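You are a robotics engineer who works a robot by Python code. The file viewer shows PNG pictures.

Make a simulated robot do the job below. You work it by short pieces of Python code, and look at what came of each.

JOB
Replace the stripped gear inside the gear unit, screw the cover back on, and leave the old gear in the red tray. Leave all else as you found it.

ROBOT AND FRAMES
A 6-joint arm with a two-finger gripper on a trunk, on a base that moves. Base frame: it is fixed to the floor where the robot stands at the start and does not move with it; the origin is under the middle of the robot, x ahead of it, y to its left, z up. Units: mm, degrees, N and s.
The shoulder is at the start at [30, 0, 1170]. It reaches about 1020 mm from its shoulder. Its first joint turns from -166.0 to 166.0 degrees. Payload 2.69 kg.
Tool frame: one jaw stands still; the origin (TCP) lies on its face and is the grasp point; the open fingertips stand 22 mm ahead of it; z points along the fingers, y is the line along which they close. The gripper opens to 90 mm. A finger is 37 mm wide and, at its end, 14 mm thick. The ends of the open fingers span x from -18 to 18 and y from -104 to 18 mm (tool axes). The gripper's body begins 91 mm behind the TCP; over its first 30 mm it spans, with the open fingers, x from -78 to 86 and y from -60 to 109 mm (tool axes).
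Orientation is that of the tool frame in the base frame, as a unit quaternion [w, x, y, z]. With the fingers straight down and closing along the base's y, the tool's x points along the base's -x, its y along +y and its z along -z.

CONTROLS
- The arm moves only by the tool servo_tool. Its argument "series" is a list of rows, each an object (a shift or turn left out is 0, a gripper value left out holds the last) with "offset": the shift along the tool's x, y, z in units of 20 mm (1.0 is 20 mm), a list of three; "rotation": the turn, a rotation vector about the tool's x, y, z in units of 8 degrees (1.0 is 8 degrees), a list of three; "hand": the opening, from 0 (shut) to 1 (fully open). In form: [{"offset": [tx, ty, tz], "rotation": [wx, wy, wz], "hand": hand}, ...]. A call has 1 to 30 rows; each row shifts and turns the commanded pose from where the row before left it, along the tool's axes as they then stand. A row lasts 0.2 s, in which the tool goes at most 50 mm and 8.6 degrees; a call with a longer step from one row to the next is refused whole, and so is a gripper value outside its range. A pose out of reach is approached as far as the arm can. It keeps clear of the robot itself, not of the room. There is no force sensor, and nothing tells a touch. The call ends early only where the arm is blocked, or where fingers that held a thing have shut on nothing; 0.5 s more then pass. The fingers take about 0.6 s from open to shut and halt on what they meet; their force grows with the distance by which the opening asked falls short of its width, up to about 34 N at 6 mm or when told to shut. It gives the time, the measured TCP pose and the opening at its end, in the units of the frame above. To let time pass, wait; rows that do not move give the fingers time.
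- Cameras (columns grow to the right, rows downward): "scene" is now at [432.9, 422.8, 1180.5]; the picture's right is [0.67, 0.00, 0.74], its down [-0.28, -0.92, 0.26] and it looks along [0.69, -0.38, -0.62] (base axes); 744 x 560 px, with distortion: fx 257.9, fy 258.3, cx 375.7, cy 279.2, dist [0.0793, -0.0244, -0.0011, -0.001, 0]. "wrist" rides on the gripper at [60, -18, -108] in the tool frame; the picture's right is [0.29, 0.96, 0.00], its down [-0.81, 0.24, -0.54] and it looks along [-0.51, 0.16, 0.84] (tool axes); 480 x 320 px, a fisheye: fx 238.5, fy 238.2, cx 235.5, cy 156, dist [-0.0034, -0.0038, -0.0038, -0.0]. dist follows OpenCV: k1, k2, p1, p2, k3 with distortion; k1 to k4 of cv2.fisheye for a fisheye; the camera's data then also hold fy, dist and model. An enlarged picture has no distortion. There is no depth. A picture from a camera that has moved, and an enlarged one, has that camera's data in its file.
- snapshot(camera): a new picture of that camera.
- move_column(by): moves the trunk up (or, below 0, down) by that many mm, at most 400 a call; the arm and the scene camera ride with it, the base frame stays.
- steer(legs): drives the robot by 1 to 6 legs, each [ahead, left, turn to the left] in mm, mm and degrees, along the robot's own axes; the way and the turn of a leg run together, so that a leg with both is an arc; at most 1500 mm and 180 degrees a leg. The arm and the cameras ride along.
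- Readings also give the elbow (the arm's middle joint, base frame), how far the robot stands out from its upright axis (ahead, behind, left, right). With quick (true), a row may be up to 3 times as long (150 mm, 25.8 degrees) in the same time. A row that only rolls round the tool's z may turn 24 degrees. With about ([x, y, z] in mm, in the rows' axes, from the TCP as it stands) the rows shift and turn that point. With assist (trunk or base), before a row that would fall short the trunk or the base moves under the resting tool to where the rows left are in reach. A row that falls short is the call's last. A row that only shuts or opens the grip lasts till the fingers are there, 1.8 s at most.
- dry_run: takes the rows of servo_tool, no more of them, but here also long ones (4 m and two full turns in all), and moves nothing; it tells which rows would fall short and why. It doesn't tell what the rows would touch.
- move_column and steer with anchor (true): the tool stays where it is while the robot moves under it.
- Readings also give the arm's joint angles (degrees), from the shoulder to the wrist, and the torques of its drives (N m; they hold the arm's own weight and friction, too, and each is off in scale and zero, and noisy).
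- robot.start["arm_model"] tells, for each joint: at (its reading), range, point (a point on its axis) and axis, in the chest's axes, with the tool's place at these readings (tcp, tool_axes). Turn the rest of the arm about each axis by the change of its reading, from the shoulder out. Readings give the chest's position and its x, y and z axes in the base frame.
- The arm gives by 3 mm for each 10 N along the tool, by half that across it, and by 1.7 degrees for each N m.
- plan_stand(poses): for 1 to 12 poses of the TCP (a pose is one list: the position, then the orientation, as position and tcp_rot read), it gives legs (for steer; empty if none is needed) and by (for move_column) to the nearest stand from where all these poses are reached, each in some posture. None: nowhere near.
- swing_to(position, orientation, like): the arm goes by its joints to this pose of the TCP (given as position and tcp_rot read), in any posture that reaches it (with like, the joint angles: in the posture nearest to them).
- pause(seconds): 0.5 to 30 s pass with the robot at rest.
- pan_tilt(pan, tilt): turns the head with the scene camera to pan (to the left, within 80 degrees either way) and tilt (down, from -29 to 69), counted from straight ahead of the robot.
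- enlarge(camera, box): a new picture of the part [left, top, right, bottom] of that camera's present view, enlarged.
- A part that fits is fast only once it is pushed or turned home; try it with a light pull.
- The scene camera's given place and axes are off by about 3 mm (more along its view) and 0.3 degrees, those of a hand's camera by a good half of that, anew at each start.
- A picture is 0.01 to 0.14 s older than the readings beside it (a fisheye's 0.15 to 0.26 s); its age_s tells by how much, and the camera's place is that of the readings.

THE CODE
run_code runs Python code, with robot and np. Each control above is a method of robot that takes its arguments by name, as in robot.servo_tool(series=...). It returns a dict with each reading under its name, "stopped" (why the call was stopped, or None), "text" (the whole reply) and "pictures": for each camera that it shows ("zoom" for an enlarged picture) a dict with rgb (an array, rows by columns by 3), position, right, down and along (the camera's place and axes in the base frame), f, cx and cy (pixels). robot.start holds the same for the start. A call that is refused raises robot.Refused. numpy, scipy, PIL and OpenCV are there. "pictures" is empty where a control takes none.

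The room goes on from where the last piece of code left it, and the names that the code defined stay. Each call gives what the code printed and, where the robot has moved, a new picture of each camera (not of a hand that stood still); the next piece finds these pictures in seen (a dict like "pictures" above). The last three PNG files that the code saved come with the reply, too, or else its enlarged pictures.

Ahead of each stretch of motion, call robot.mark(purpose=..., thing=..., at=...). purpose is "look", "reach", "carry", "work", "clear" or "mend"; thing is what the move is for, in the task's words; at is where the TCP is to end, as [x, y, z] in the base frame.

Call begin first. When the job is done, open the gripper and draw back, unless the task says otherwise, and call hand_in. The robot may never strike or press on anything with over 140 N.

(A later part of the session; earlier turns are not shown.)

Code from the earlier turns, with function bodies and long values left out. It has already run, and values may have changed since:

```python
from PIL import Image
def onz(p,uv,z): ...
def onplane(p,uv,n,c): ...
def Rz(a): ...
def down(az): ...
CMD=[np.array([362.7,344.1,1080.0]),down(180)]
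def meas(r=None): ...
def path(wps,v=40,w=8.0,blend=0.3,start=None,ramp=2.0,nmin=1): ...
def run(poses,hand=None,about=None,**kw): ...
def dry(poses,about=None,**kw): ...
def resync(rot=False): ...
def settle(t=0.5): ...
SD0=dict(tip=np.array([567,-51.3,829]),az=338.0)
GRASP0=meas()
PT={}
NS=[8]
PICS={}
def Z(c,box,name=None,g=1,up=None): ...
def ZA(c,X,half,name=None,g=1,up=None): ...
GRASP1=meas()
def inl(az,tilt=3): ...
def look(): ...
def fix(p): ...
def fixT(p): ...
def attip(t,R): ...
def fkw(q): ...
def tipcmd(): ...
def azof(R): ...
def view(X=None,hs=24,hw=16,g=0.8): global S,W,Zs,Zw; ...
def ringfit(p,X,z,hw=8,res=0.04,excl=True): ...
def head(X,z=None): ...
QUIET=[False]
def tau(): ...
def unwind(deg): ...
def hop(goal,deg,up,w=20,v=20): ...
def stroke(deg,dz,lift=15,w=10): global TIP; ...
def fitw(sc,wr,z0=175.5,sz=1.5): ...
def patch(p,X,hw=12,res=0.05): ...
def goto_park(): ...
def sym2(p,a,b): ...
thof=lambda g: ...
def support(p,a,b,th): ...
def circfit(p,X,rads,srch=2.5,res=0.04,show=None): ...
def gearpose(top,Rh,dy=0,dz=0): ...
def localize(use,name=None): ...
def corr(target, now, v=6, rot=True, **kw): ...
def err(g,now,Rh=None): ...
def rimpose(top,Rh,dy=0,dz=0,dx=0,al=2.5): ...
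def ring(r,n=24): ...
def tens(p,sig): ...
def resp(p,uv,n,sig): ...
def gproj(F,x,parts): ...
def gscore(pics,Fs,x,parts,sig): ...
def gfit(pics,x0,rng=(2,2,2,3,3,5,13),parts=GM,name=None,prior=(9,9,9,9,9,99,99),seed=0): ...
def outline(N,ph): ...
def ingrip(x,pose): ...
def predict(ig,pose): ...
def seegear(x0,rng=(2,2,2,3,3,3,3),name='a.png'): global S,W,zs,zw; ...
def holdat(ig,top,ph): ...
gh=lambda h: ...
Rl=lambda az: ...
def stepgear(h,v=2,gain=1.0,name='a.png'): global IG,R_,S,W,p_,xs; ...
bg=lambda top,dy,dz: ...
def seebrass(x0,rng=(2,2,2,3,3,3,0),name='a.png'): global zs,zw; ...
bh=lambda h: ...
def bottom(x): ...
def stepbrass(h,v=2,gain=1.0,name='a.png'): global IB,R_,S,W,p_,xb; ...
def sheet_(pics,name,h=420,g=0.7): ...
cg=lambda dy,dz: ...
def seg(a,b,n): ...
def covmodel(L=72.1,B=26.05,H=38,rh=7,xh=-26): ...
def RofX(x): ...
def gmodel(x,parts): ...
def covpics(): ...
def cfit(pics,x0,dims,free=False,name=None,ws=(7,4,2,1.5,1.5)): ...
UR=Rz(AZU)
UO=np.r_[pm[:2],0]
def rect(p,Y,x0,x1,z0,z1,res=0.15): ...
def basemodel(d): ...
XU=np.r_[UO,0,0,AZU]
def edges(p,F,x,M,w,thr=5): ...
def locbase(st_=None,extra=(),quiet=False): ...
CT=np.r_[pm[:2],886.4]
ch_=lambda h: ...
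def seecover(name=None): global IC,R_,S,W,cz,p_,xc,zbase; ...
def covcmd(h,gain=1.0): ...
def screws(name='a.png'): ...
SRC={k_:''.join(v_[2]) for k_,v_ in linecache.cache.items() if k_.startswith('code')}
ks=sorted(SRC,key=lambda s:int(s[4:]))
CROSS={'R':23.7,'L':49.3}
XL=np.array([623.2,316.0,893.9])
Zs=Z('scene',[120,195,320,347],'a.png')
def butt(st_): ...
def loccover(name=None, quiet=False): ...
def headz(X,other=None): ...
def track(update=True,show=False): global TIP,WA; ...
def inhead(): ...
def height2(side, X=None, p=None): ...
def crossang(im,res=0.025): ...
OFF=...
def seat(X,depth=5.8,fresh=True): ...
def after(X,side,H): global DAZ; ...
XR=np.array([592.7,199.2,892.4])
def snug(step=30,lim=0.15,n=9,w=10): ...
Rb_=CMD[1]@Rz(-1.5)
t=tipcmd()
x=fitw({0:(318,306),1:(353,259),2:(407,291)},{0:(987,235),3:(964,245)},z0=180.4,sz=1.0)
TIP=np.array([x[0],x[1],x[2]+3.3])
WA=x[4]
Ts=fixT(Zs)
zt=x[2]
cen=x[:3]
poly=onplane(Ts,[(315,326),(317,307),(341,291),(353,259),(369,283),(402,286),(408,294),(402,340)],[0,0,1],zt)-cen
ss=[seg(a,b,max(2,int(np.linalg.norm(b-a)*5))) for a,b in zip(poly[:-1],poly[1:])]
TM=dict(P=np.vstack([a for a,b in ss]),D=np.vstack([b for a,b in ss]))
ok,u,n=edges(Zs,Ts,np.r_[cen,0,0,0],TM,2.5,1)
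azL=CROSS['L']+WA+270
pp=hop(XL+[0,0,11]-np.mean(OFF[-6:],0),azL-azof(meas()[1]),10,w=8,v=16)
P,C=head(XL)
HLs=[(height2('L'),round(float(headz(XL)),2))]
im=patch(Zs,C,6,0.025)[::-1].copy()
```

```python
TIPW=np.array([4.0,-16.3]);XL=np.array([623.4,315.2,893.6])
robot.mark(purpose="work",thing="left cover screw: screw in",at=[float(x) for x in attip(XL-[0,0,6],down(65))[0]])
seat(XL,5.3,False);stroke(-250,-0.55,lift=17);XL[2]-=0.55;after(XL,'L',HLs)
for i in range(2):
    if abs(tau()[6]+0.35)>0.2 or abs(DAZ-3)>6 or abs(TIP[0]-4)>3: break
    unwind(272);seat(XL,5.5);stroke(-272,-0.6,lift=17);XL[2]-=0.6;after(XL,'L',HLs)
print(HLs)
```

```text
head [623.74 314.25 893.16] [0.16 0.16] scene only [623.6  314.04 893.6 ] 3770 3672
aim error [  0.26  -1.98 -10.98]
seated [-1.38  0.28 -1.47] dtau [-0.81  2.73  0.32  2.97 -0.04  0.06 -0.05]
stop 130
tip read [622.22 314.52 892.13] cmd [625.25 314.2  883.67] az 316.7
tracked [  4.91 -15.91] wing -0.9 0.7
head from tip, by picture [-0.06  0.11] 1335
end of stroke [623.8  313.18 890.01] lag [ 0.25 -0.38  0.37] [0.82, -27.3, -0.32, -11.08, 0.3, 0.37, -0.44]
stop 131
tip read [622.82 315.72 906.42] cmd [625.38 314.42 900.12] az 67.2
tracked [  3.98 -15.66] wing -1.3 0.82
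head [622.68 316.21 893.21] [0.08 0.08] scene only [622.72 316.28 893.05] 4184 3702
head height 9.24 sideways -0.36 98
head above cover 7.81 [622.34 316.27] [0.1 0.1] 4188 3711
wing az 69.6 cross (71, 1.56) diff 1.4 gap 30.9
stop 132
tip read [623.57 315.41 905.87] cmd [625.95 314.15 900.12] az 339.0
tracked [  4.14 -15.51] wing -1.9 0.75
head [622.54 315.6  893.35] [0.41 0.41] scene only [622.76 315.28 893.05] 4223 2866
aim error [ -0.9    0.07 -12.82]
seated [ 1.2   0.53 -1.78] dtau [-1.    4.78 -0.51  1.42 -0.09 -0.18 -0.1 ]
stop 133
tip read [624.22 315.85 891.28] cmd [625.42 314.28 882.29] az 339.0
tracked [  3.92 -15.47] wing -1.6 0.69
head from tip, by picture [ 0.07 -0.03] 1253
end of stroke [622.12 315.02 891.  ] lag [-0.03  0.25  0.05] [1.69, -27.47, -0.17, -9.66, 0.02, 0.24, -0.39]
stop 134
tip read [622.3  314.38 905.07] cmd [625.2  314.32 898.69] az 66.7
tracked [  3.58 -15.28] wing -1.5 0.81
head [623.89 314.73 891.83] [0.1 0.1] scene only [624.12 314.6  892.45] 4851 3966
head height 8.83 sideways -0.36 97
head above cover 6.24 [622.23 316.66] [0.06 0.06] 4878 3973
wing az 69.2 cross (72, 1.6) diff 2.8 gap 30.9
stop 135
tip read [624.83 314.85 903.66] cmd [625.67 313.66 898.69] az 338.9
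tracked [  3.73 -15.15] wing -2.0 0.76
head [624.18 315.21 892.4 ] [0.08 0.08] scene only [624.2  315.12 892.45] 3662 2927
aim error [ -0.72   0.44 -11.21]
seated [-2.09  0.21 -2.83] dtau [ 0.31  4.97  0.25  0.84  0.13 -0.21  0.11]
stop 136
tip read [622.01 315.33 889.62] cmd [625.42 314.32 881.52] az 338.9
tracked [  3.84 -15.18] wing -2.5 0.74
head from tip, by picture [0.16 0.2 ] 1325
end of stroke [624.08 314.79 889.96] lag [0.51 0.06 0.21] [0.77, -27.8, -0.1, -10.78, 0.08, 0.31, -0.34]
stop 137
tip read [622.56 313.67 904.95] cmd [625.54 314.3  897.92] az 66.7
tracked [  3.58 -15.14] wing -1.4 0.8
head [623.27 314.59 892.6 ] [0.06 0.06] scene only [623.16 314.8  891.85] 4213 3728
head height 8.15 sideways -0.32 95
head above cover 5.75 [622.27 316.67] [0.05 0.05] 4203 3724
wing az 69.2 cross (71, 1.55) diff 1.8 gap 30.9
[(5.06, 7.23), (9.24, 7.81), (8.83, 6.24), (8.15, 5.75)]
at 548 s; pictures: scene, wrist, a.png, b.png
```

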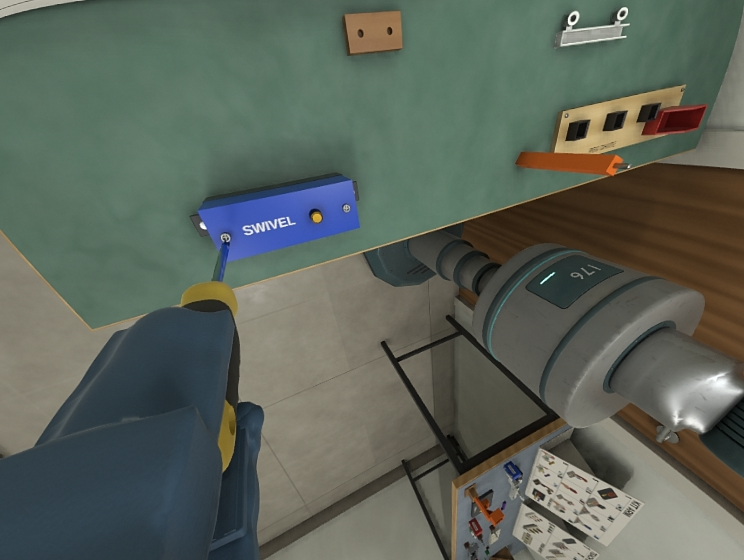

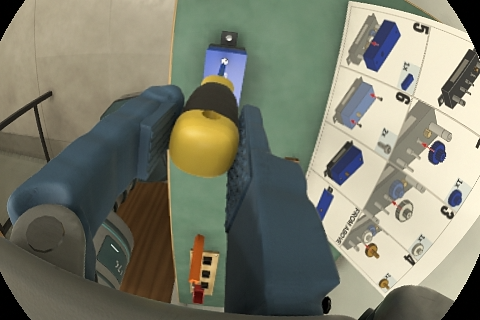

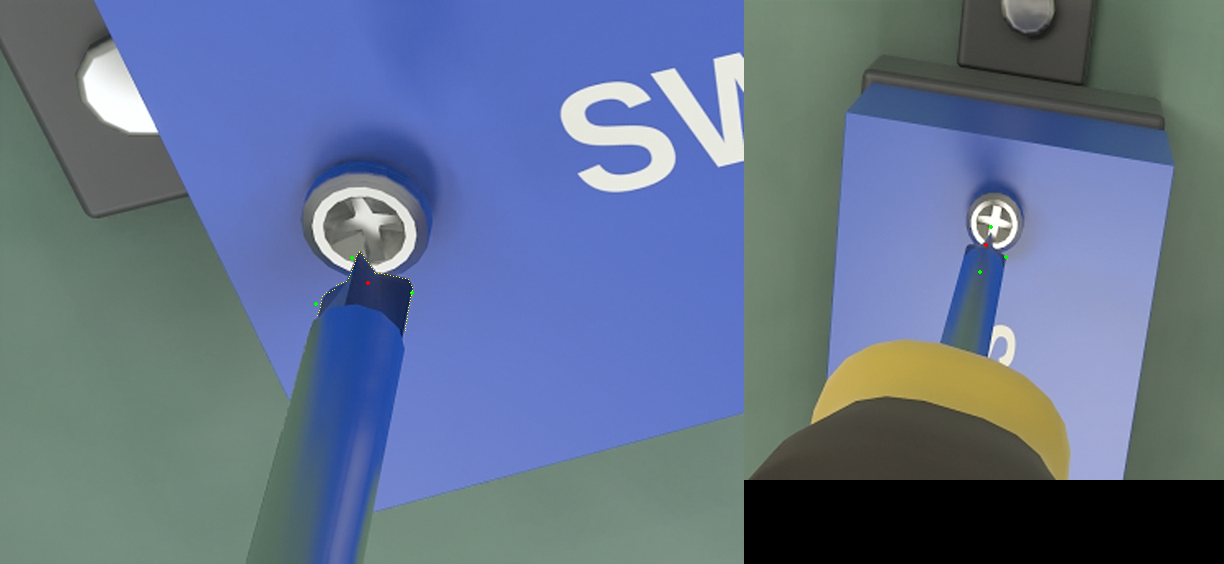

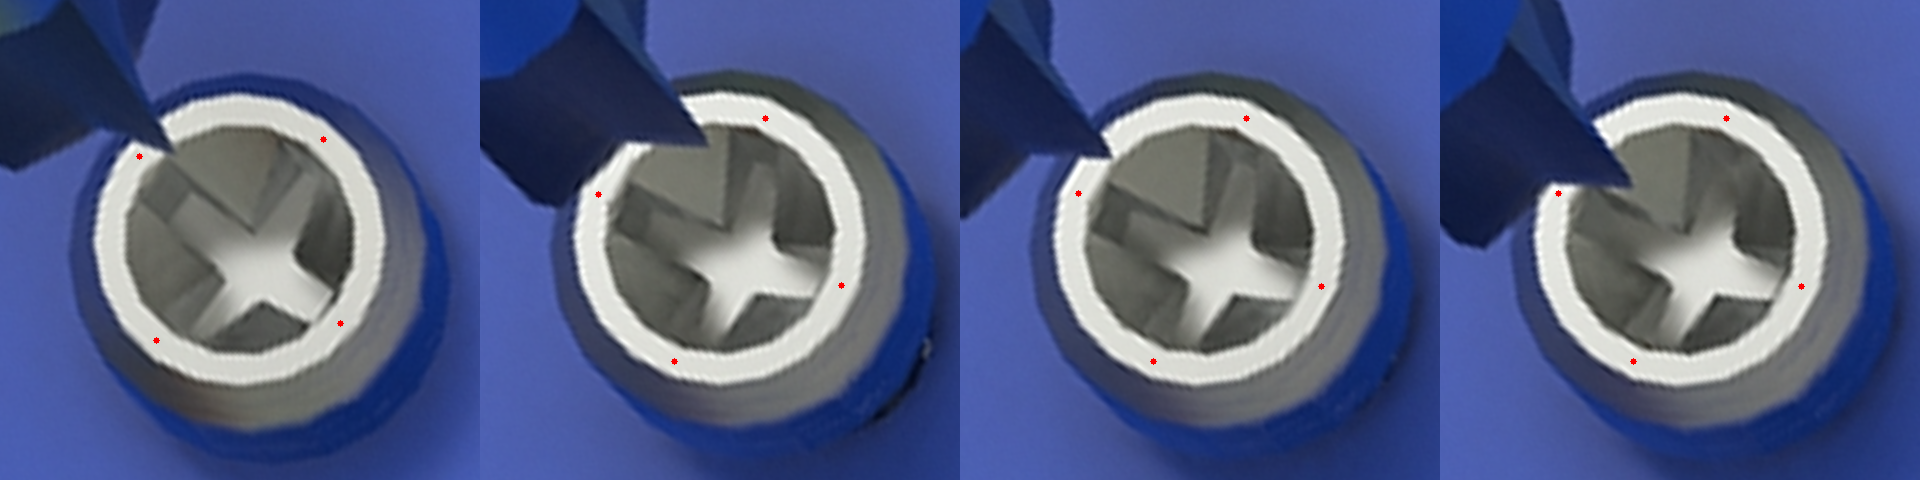

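```python
zq=ZA('wrist',CT+UR@[62,0,-20],26,'b.png',0.8);zq2=ZA('scene',CT+UR@[0,0,-15],75,'c.png',0.6,2)
def unitxy(P): return (np.array(P)-UO)@UR
print('lug',unitxy(circfit(zq,UO+UR@[86,0,826],[4.4],4)[0]),'head',unitxy(ringfit(zq,XL,892)[0]))
for k_ in (90,95): print(k_,'lug ref',unitxy(circfit(PICS[k_][0],UO+UR@[86,0,826],[4.4],2)[0]),unitxy(circfit(PICS[k_][1],UO+UR@[-86,0,826],[4.4],2)[0]))
F=fix(zq)
for nm,a,b in (('cover near',(50,26.09,886.4),(70,26.09,886.4)),('cover far',(50,-26.09,886.4),(70,-26.09,886.4)),('lug near',(78,11,824),(95,11,824)),('lug far',(78,-11,824),(95,-11,824))):
    P,D=seg(a,b,20);ok,u,n=edges(zq,F,XU,dict(P=P,D=D),10,3);print(nm,np.median(unitxy(onz(F,u,a[2]))[:,1]))
```

```text
lug [ 84.63  -0.61 826.  ] head [ 58.65  -0.52 892.  ]
90 lug ref [ 86.13   0.61 826.  ] [-86.2   -0.34 826.  ]
95 lug ref [ 85.92   0.6  826.  ] [-86.22  -0.43 826.  ]
cover near 24.574395364763955
cover far -27.493289472925383
lug near 11.512144398400103
lug far -11.758554701209361
at 548 s; pictures: b.png, c.png
```

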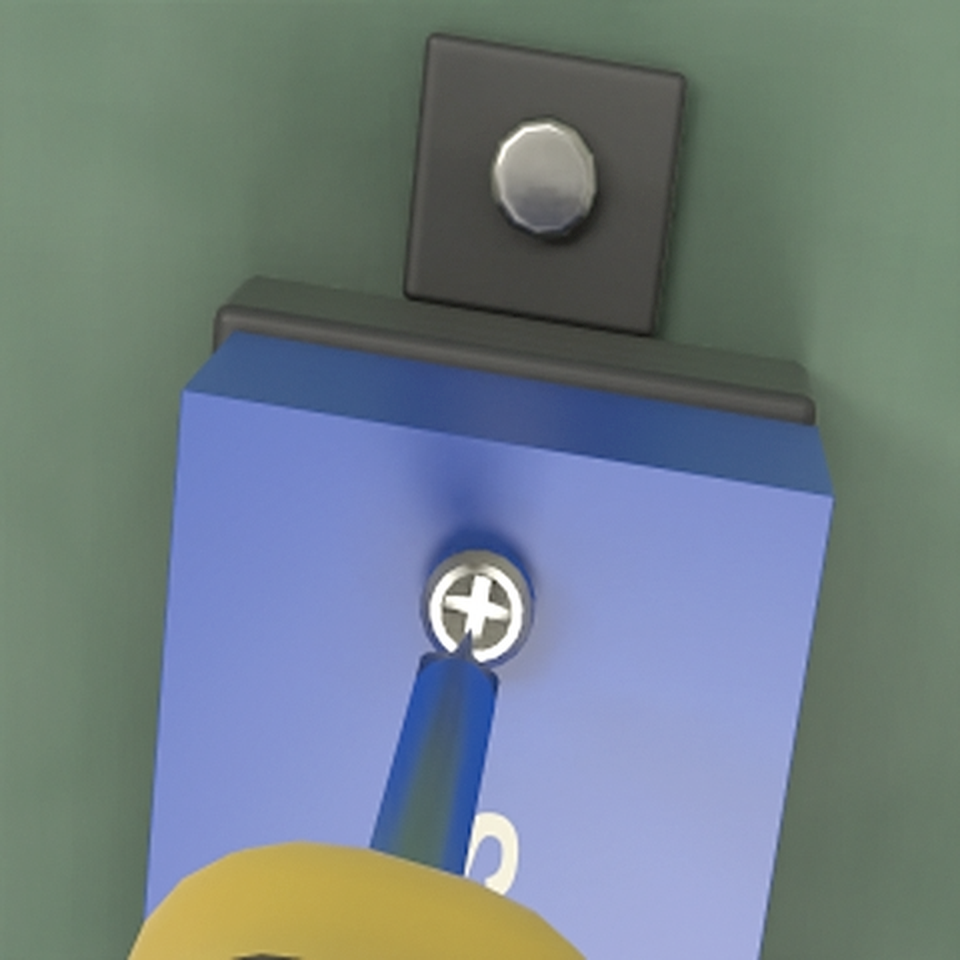

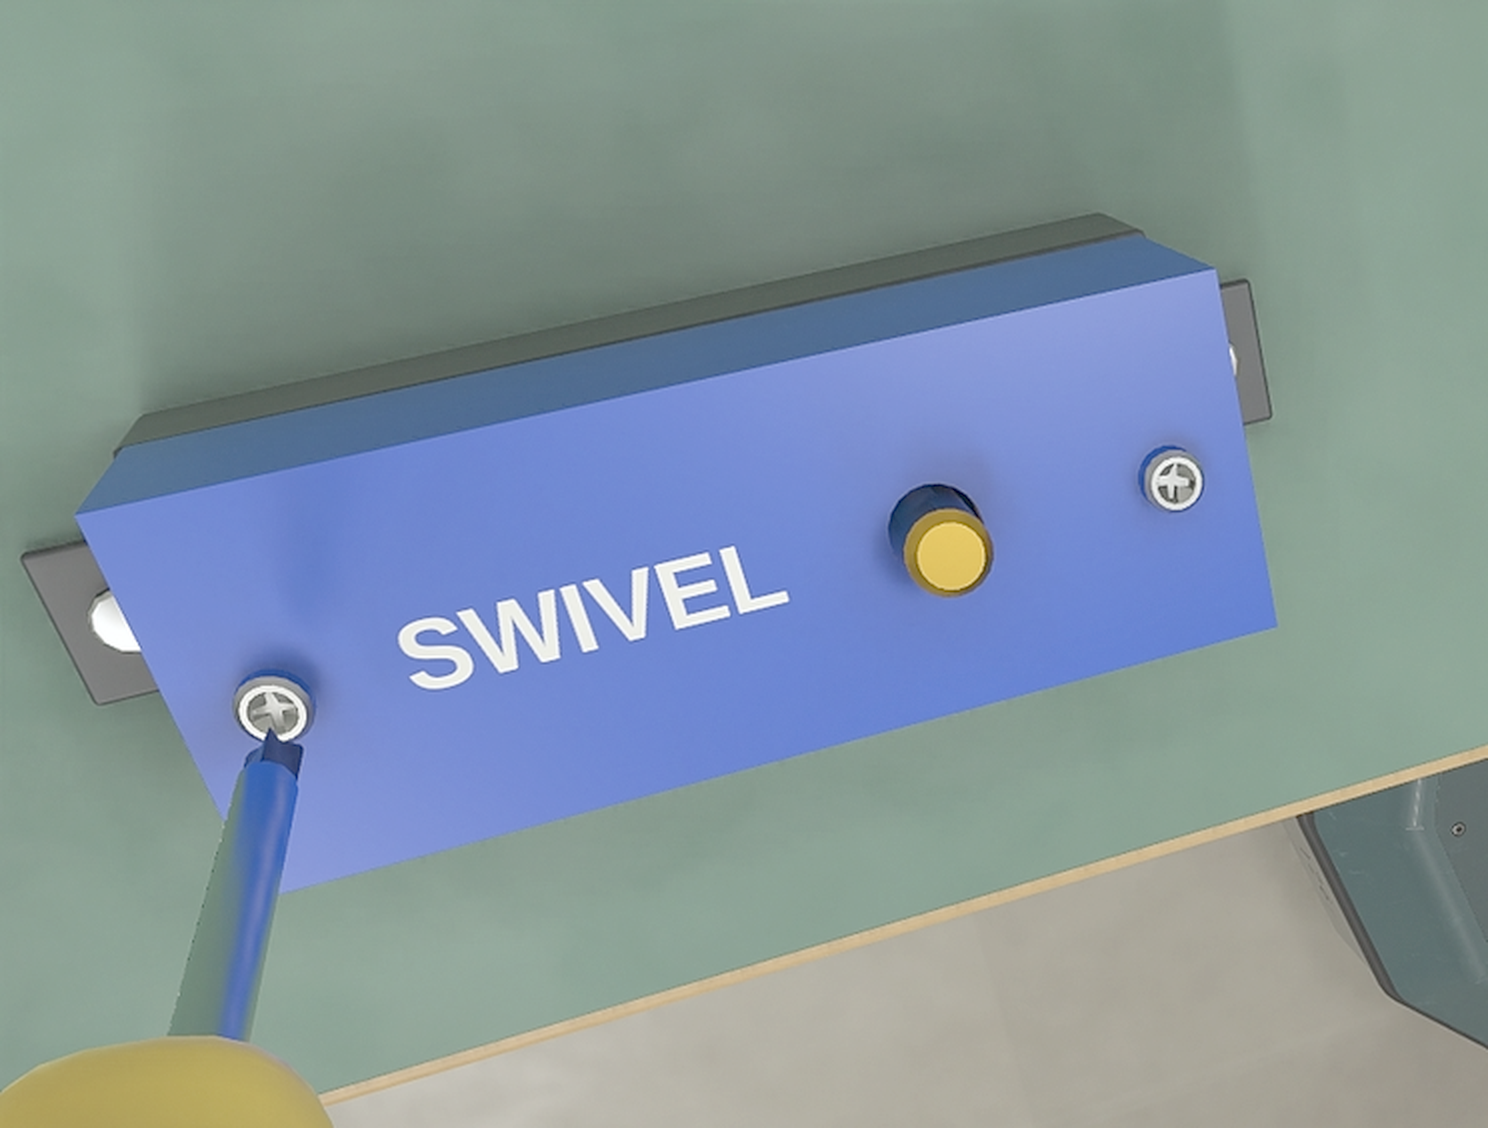

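```python
XL[2]=892.3
for i in range(2):
    if abs(tau()[6]+0.35)>0.2 or abs(DAZ-3)>6 or abs(TIP[0]-4)>3: break
    unwind(272);seat(XL,5.6);stroke(-272,-0.6,lift=17);XL[2]-=0.6;after(XL,'L',HLs)
print(HLs)
```

```text
stop 138
tip read [622.07 313.97 904.02] cmd [625.86 313.71 897.92] az 338.9
tracked [  3.73 -14.97] wing -1.6 0.78
head [622.57 314.62 891.69] [0.29 0.29] scene only [622.52 314.2  892.3 ] 3491 3306
aim error [  0.37   0.44 -11.72]
seated [-0.04 -0.03 -2.96] dtau [-0.18  4.45 -0.07  1.35 -0.06  0.   -0.03]
end of stroke [623.82 315.26 890.06] lag [ 0.51  0.06 -0.04] [0.58, -27.02, -0.47, -10.87, -0.11, 0.07, -0.39]
stop 139
tip read [623.98 315.22 905.9 ] cmd [626.14 314.28 897.01] az 66.6
tracked [  3.23 -14.83] wing -1.0 0.83
head [623.06 314.67 891.95] [0.08 0.08] scene only [623.08 314.76 891.7 ] 4251 3628
head height 7.53 sideways -0.35 95
head above cover 5.58 [622.32 316.71] [0.06 0.06] 4250 3624
wing az 69.1 cross (71, 1.63) diff 1.9 gap 30.9
stop 140
tip read [623.1  314.83 903.81] cmd [626.42 313.32 897.01] az 338.6
tracked [  3.39 -14.71] wing -1.5 0.76
head [622.76 316.01 890.68] [0.14 0.14] scene only [622.56 315.64 891.7 ] 3714 2978
aim error [ -0.64   0.98 -12.11]
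seated [ 0.06 -0.23 -3.09] dtau [ 0.82  4.12 -0.3   1.43 -0.01 -0.59 -0.04]
end of stroke [623.46 315.78 888.74] lag [ 0.    0.41 -0.2 ] [2.35, -29.43, -0.83, -10.1, -0.16, -0.37, -0.36]
stop 141
tip read [624.24 315.33 904.27] cmd [625.98 314.39 895.81] az 66.5
tracked [  2.97 -14.7 ] wing -1.6 0.8
head [623.89 315.72 891.68] [0.05 0.05] scene only [623.8  315.88 891.1 ] 3949 3628
head height 6.91 sideways -0.36 99
head above cover 4.45 [622.22 316.61] [0.04 0.04] 3936 3630
wing az 69.0 cross (69, 1.53) diff 0.0 gap 30.9
[(5.06, 7.23), (9.24, 7.81), (8.83, 6.24), (8.15, 5.75), (7.53, 5.58), (6.91, 4.45)]
at 575 s; pictures: scene, wrist, a.png, b.png
```

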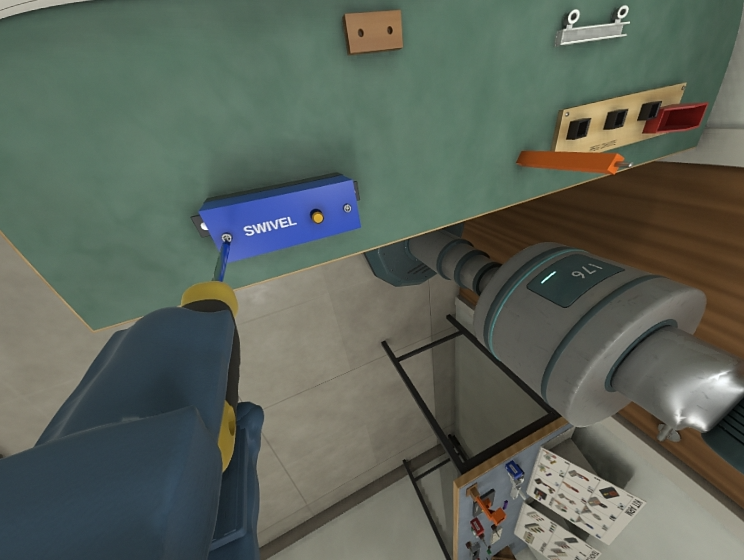

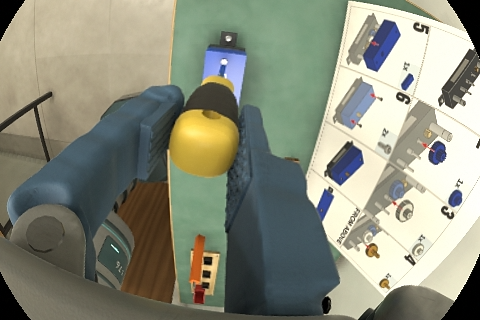

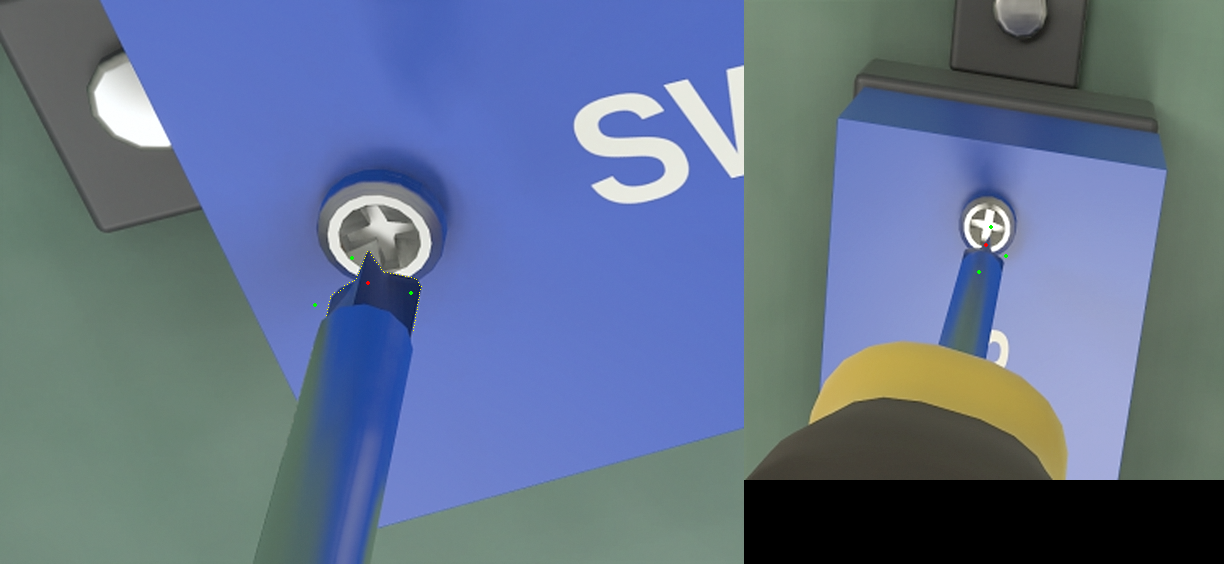

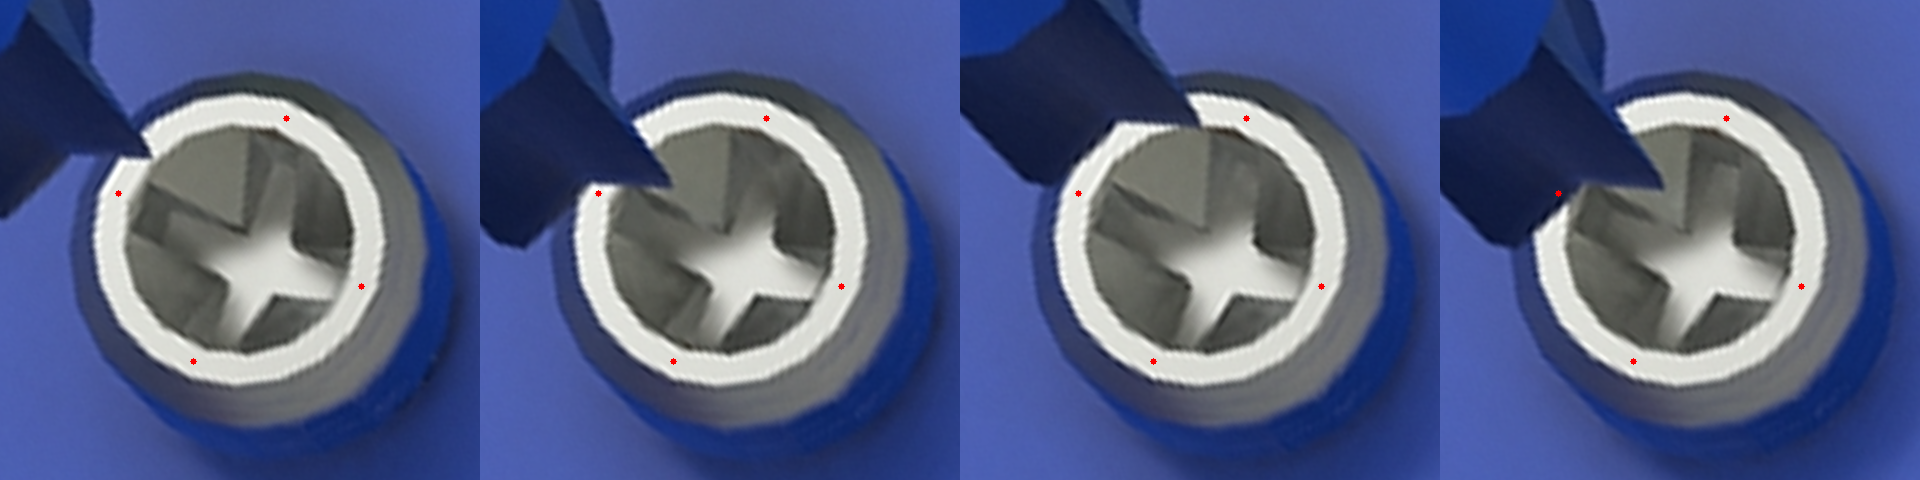

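```python
TURNED=[0];unwind(272);seat(XL,6.6);snug(90,0.15,1)
if abs(tau()[6]+0.35)<0.15: snug(45,0.15,4)
view(hs=18,hw=12);track(False)
```

```text
stop 142
tip read [623.19 315.15 904.39] cmd [626.03 313.24 895.81] az 338.6
tracked [  3.08 -14.6 ] wing -1.9 0.76
head [622.21 315.36 890.84] [0.15 0.15] scene only [622.2  315.16 891.1 ] 4367 3100
aim error [ -1.05   0.15 -13.29]
seated [ 1.11 -0.9  -2.48] dtau [ 0.11  3.95  0.85  1.87  0.22 -0.52 -0.07]
90 az 248.5 tip [622.32 315.09 888.41] lag -0.04 tau [1.35, -27.39, -0.36, -9.97, -0.11, -0.06, -0.3] gap 30.9
135 az 203.8 tip [622.5  314.68 888.73] lag 0.23 tau [2.49, -26.41, -0.38, -10.38, -0.19, -0.1, -0.26] gap 30.9
180 az 159.6 tip [621.83 315.32 888.52] lag 1.07 tau [2.44, -28.42, 0.11, -10.72, 0.02, -0.19, 0.11] gap 30.9
stop 143
tip read [621.83 315.32 888.52] cmd [625.62 313.81 876.46] az 159.6
tracked [  2.52 -14.66] wing -2.0 0.72
at 586 s; pictures: scene, wrist, a.png
```

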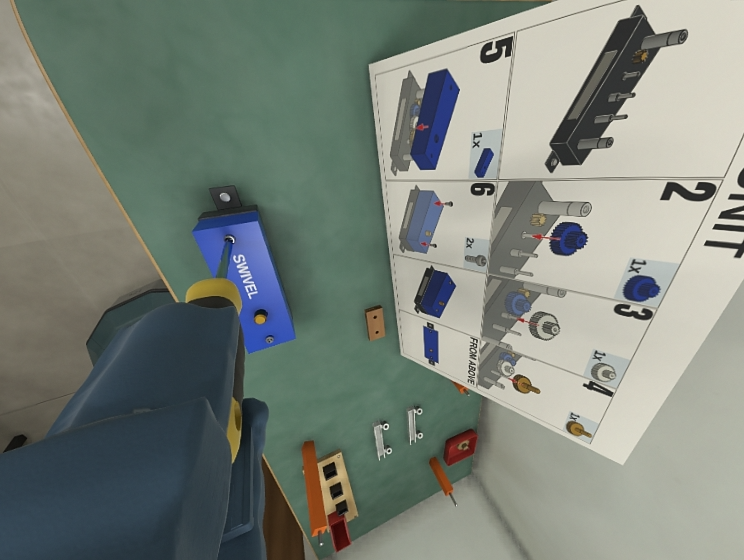

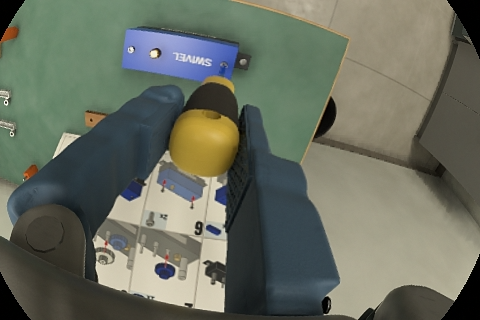

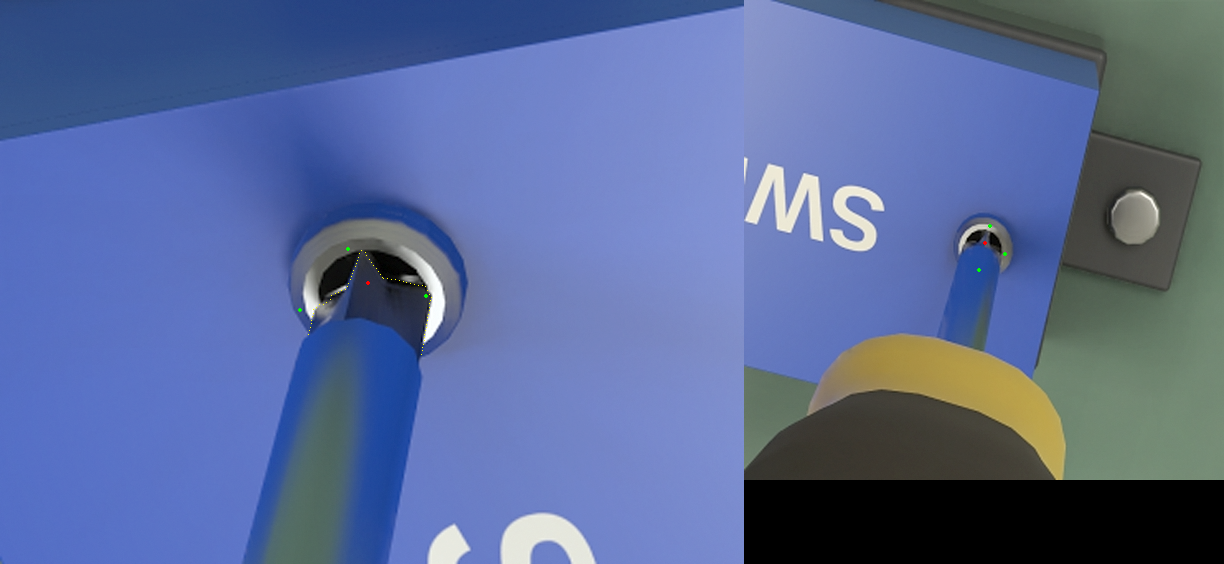

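```python
snug(12,0.58,2,w=6);view(hs=18,hw=12);track(False)
```

```text
192 az 147.8 tip [623.02 316.54 887.83] lag 1.31 tau [2.3, -27.48, -0.54, -9.27, -0.04, 0.01, 0.37] gap 30.9
stop 144
tip read [623.02 316.54 887.83] cmd [625.62 313.81 876.43] az 147.8
tracked [  2.75 -14.66] wing 0.5 0.64
at 587 s; pictures: scene, wrist, a.png
```

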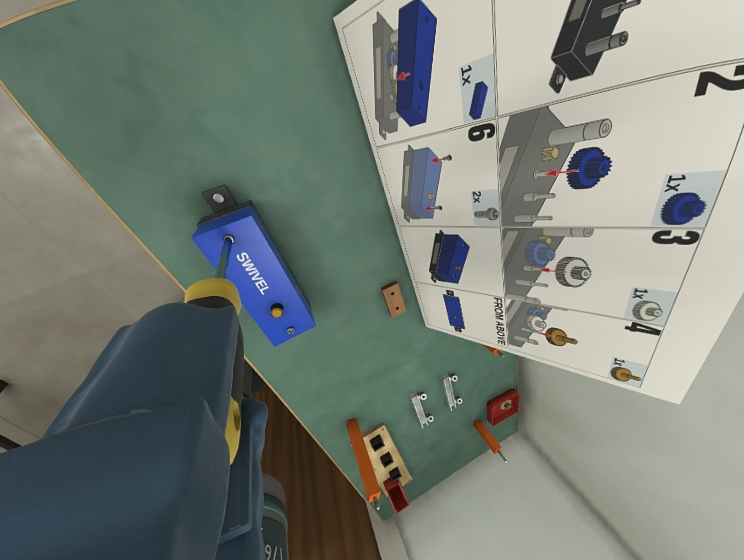

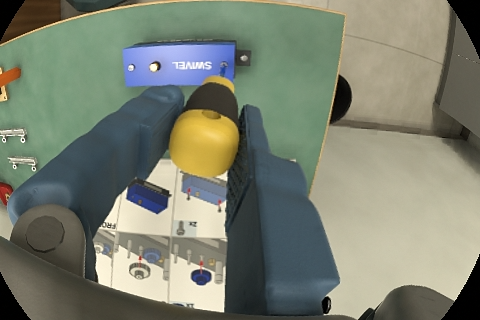

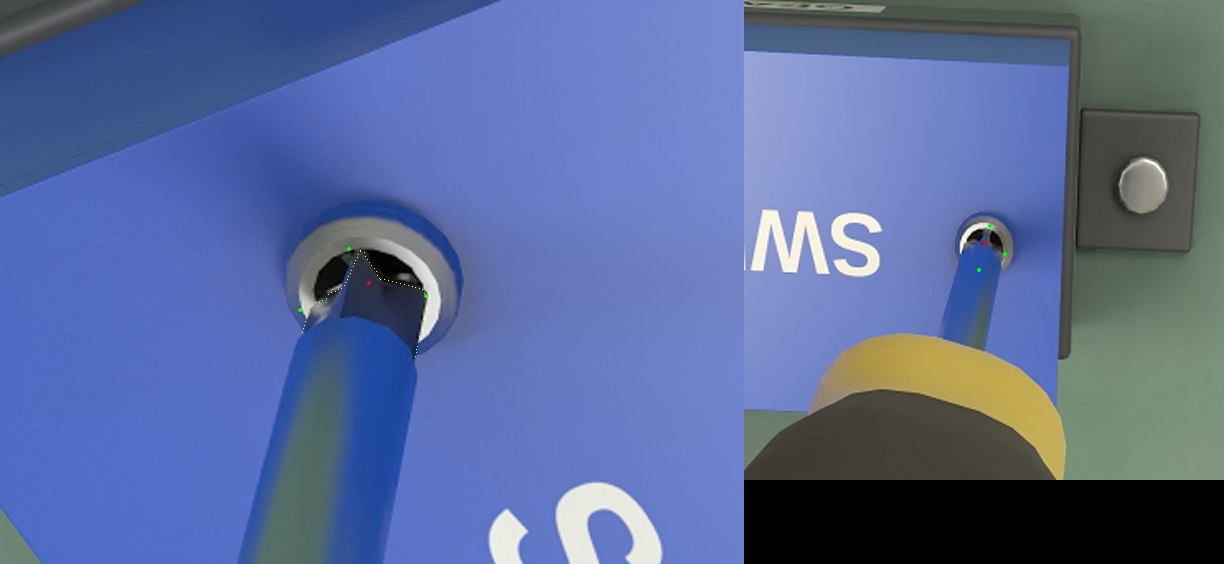

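```python
robot.mark(purpose="carry",thing="screwdriver, to the bench edge for a grip from above",at=[469,68,839])
Rb_=CMD[1]@Rz(-1.5);t=tipcmd()
run(path([attip(t+[0,0,4],Rb_),attip(t+[0,0,26],Rb_)],v=[4,9]));settle();view();track()
P,C=head(XL);headz(XL);headz2=height2('L')
ZA('scene',CT+UR@[0,0,-15],85,'c.png',0.7,2)
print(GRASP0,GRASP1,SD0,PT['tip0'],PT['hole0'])
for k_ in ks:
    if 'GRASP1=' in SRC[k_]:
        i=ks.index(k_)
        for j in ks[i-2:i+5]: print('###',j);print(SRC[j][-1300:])
```

```text
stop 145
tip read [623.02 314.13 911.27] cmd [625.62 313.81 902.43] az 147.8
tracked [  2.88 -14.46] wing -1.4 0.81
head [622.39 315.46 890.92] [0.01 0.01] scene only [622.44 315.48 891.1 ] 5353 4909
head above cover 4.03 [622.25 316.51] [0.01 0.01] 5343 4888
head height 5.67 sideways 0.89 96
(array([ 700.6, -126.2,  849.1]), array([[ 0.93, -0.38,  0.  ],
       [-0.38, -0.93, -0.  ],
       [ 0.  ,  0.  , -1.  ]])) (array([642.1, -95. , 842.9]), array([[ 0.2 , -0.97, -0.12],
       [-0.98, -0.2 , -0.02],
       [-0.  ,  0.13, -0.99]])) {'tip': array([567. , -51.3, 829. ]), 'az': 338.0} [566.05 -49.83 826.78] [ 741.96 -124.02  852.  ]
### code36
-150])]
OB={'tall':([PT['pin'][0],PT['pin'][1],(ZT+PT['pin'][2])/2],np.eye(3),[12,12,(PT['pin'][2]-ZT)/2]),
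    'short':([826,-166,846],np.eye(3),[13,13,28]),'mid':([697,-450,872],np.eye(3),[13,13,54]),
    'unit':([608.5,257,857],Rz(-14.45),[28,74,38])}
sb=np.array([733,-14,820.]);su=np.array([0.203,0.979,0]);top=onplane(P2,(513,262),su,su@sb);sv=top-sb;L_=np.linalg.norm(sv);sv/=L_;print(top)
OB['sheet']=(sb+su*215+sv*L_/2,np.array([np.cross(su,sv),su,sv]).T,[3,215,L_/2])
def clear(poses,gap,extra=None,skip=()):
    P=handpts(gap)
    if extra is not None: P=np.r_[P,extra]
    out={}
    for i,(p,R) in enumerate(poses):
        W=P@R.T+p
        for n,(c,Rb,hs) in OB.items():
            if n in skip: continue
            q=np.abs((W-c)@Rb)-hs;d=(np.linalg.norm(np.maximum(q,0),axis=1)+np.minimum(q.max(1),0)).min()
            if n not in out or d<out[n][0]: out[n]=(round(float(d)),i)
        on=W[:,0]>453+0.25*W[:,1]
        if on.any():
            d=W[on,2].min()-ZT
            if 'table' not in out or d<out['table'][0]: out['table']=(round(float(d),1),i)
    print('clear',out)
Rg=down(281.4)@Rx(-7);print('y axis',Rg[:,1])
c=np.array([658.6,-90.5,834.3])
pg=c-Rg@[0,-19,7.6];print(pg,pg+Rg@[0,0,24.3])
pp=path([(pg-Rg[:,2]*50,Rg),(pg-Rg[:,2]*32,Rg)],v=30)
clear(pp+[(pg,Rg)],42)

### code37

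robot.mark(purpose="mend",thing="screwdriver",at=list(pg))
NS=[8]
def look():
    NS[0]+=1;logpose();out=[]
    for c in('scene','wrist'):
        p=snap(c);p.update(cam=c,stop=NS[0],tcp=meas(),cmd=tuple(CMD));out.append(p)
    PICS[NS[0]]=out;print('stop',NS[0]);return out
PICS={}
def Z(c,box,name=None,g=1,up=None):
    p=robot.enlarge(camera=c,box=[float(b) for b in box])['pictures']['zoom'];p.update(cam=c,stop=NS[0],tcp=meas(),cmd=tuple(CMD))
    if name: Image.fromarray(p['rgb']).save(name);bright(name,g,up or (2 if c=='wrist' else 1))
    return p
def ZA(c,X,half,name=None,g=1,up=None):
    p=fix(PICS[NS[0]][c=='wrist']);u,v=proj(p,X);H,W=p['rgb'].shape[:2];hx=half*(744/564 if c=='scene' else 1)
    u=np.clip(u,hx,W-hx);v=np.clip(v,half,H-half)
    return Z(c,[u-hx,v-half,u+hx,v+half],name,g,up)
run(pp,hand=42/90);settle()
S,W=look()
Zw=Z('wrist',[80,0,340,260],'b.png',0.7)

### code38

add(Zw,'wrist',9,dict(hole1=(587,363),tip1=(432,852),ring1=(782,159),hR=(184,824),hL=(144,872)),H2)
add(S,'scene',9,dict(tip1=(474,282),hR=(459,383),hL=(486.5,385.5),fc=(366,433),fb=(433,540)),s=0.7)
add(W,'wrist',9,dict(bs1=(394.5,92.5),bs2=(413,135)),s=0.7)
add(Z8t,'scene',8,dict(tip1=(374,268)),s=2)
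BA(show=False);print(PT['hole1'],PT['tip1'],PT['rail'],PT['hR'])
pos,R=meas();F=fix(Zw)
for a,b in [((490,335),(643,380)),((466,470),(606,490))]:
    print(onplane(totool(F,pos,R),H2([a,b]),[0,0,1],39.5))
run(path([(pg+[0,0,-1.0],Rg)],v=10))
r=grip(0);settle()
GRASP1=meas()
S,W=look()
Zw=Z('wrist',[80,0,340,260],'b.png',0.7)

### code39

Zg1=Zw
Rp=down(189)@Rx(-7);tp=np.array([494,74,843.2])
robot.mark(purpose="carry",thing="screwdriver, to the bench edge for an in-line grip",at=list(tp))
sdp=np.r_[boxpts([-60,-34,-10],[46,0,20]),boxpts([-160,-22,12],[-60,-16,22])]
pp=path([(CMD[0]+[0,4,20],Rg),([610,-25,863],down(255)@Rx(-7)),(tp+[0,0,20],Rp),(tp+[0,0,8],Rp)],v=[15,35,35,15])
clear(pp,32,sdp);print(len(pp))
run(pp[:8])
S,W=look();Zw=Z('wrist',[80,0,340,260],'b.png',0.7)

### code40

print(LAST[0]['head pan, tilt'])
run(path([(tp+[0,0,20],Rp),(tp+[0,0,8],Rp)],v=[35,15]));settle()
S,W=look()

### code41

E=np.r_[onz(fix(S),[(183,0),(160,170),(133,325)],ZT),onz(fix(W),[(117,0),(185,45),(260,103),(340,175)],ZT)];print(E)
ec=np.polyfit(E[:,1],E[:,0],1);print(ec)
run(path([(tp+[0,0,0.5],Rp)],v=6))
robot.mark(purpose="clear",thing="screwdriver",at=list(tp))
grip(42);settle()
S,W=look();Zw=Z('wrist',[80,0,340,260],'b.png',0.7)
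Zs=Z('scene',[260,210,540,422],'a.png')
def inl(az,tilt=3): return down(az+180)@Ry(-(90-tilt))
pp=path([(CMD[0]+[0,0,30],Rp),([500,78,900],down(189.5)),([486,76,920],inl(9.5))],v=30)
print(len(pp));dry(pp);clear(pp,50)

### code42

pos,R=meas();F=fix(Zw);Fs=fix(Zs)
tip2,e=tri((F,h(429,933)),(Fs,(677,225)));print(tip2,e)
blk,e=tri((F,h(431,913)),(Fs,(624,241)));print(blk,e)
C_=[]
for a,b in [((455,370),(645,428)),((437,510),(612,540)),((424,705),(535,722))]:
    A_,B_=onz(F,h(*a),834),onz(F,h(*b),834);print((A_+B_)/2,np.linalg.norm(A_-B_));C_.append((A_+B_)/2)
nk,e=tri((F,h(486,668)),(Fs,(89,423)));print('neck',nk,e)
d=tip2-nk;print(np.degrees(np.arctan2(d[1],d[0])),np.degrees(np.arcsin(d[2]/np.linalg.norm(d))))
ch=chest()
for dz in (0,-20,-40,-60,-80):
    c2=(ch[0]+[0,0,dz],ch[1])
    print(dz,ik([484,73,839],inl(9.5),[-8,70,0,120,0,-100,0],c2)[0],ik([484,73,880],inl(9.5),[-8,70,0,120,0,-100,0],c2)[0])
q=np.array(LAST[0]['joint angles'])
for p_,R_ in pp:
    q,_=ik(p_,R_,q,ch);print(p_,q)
at 589 s; pictures: scene, wrist, a.png, c.png
```

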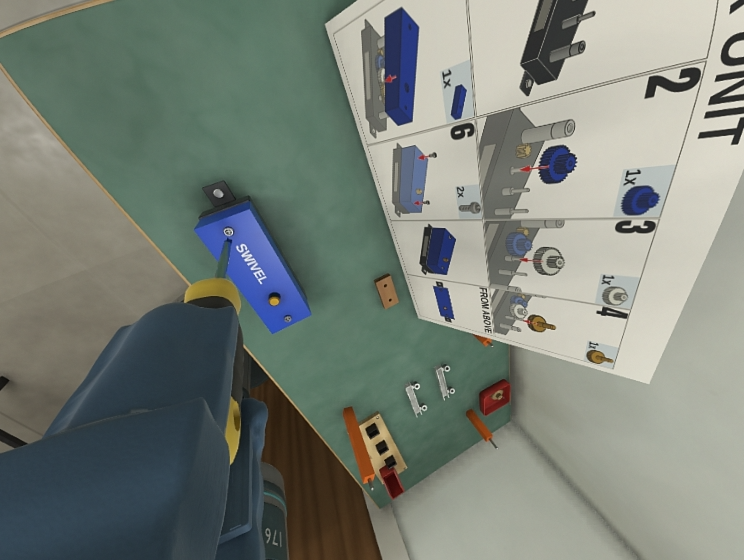

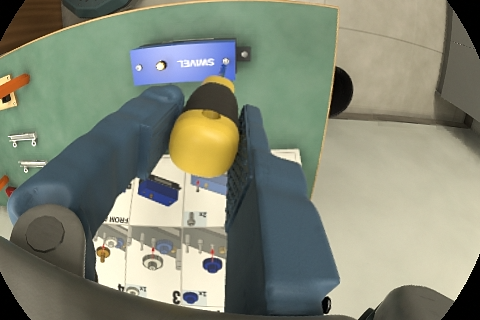

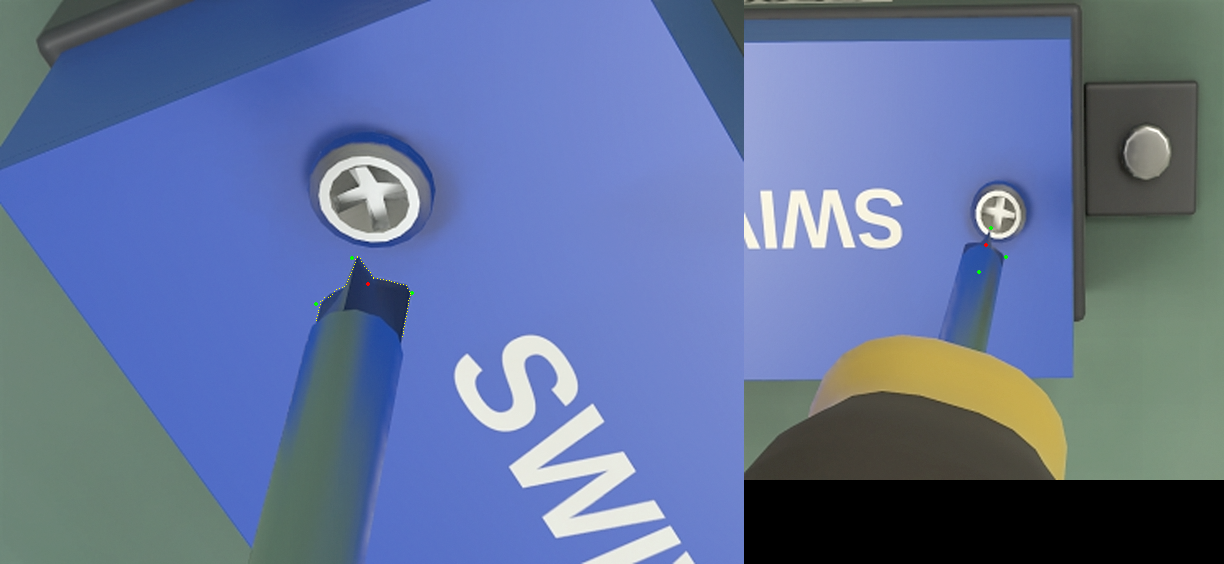

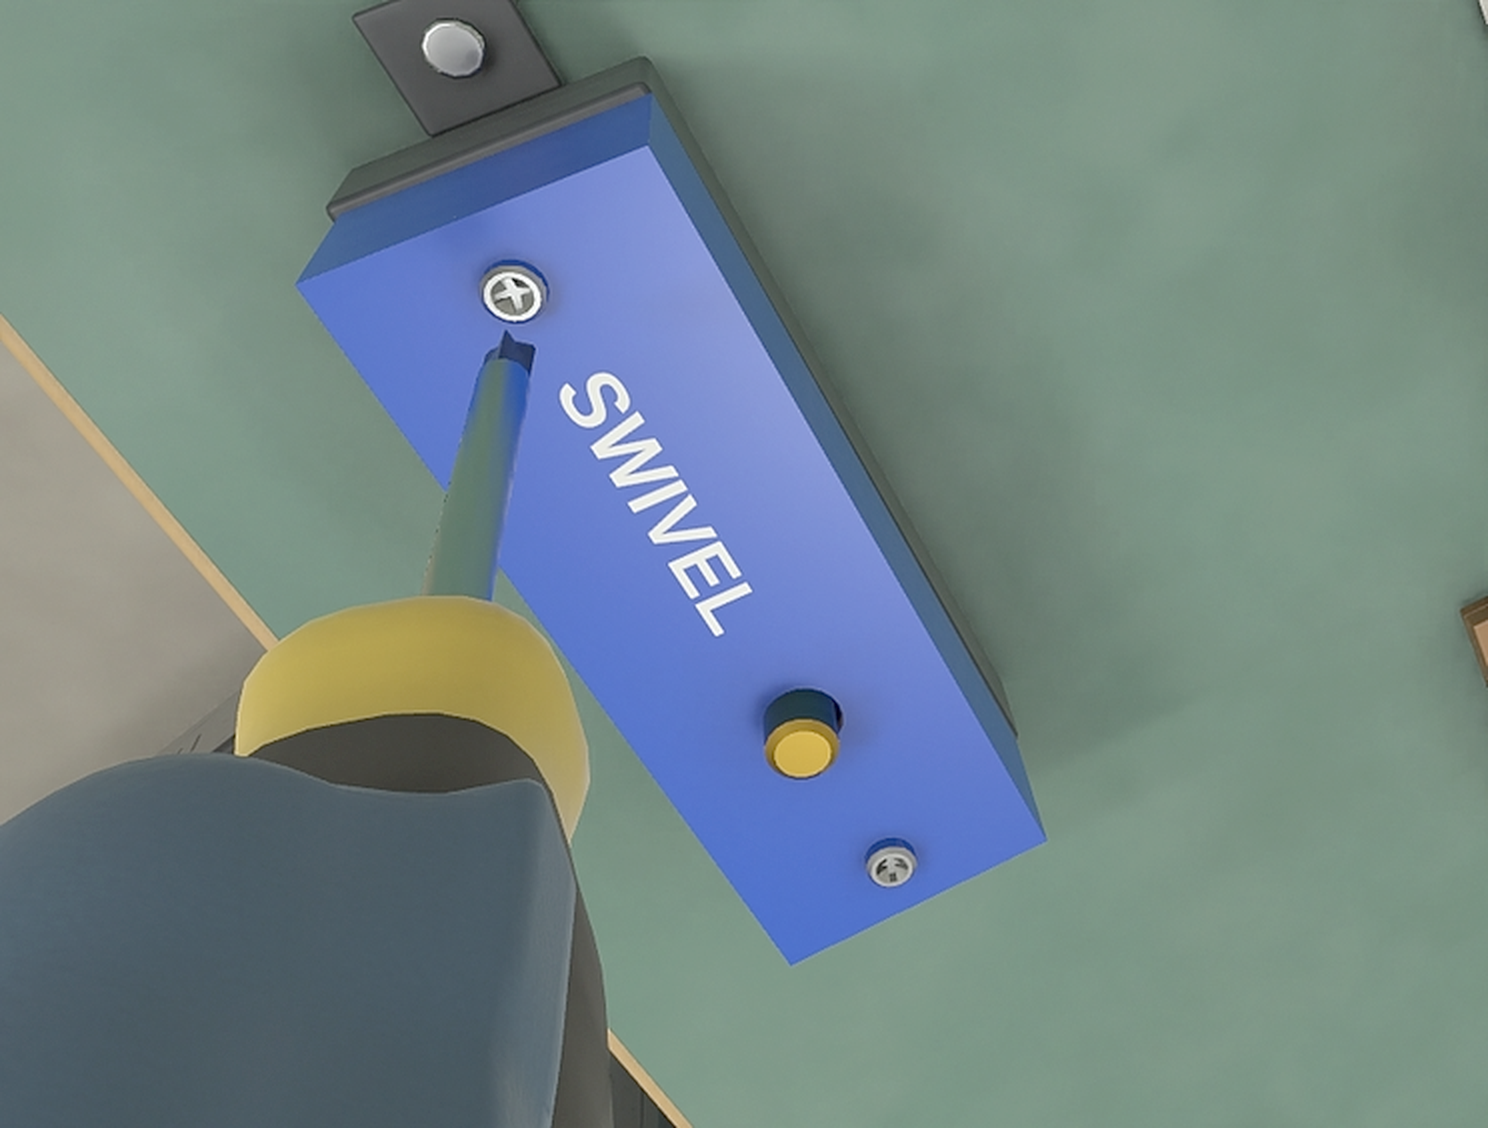

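```python
QUIET[0]=False;resync(True)
Ri2=inl(10.5,3.6);park=np.array([471.0,69,840.0])
goto_park();S,W=look()
```

```text
23
every row is in reach
clear {'tall': (87, 21), 'short': (284, 21), 'mid': (476, 21), 'unit': (20, 0), 'sheet': (97, 22), 'holder': (44, 22), 'shaft': (-1, 22), 'rail1': (199, 21), 'rail2': (250, 21), 'table': (4.6, 22)}
[914.42 920.89 928.16 943.24 966.4  974.72 968.89 955.94 938.5  921.02 918.48 930.22 948.47 944.72 933.78 926.56 922.35 917.43 912.18 899.29 873.45 845.73
 833.65]
t 593.8 stopped None pos [471.   67.9 848.8] dpos [-0.01 -1.12  0.8 ] drot [0.3  0.42 0.21] gap 30.9
  q [-53.0, 80.1, 0.0, 132.8, 45.8, -110.2, 23.5] tau [1.3, -21.58, -0.67, 2.12, 0.76, -1.74, -0.48] chest [66.9, -164.9, 1169.7]
t 594.3 stopped None pos [471.   67.9 848.9] dpos [-0.01 -1.12  0.9 ] drot [0.3  0.42 0.37] gap 30.9
  q [-53.0, 80.1, 0.0, 132.9, 45.8, -110.1, 23.4] tau [1.23, -21.6, -0.34, 1.71, 0.76, -1.84, -0.4] chest [66.9, -164.9, 1169.7]
stop 146
at 594 s; pictures: scene, wrist
```

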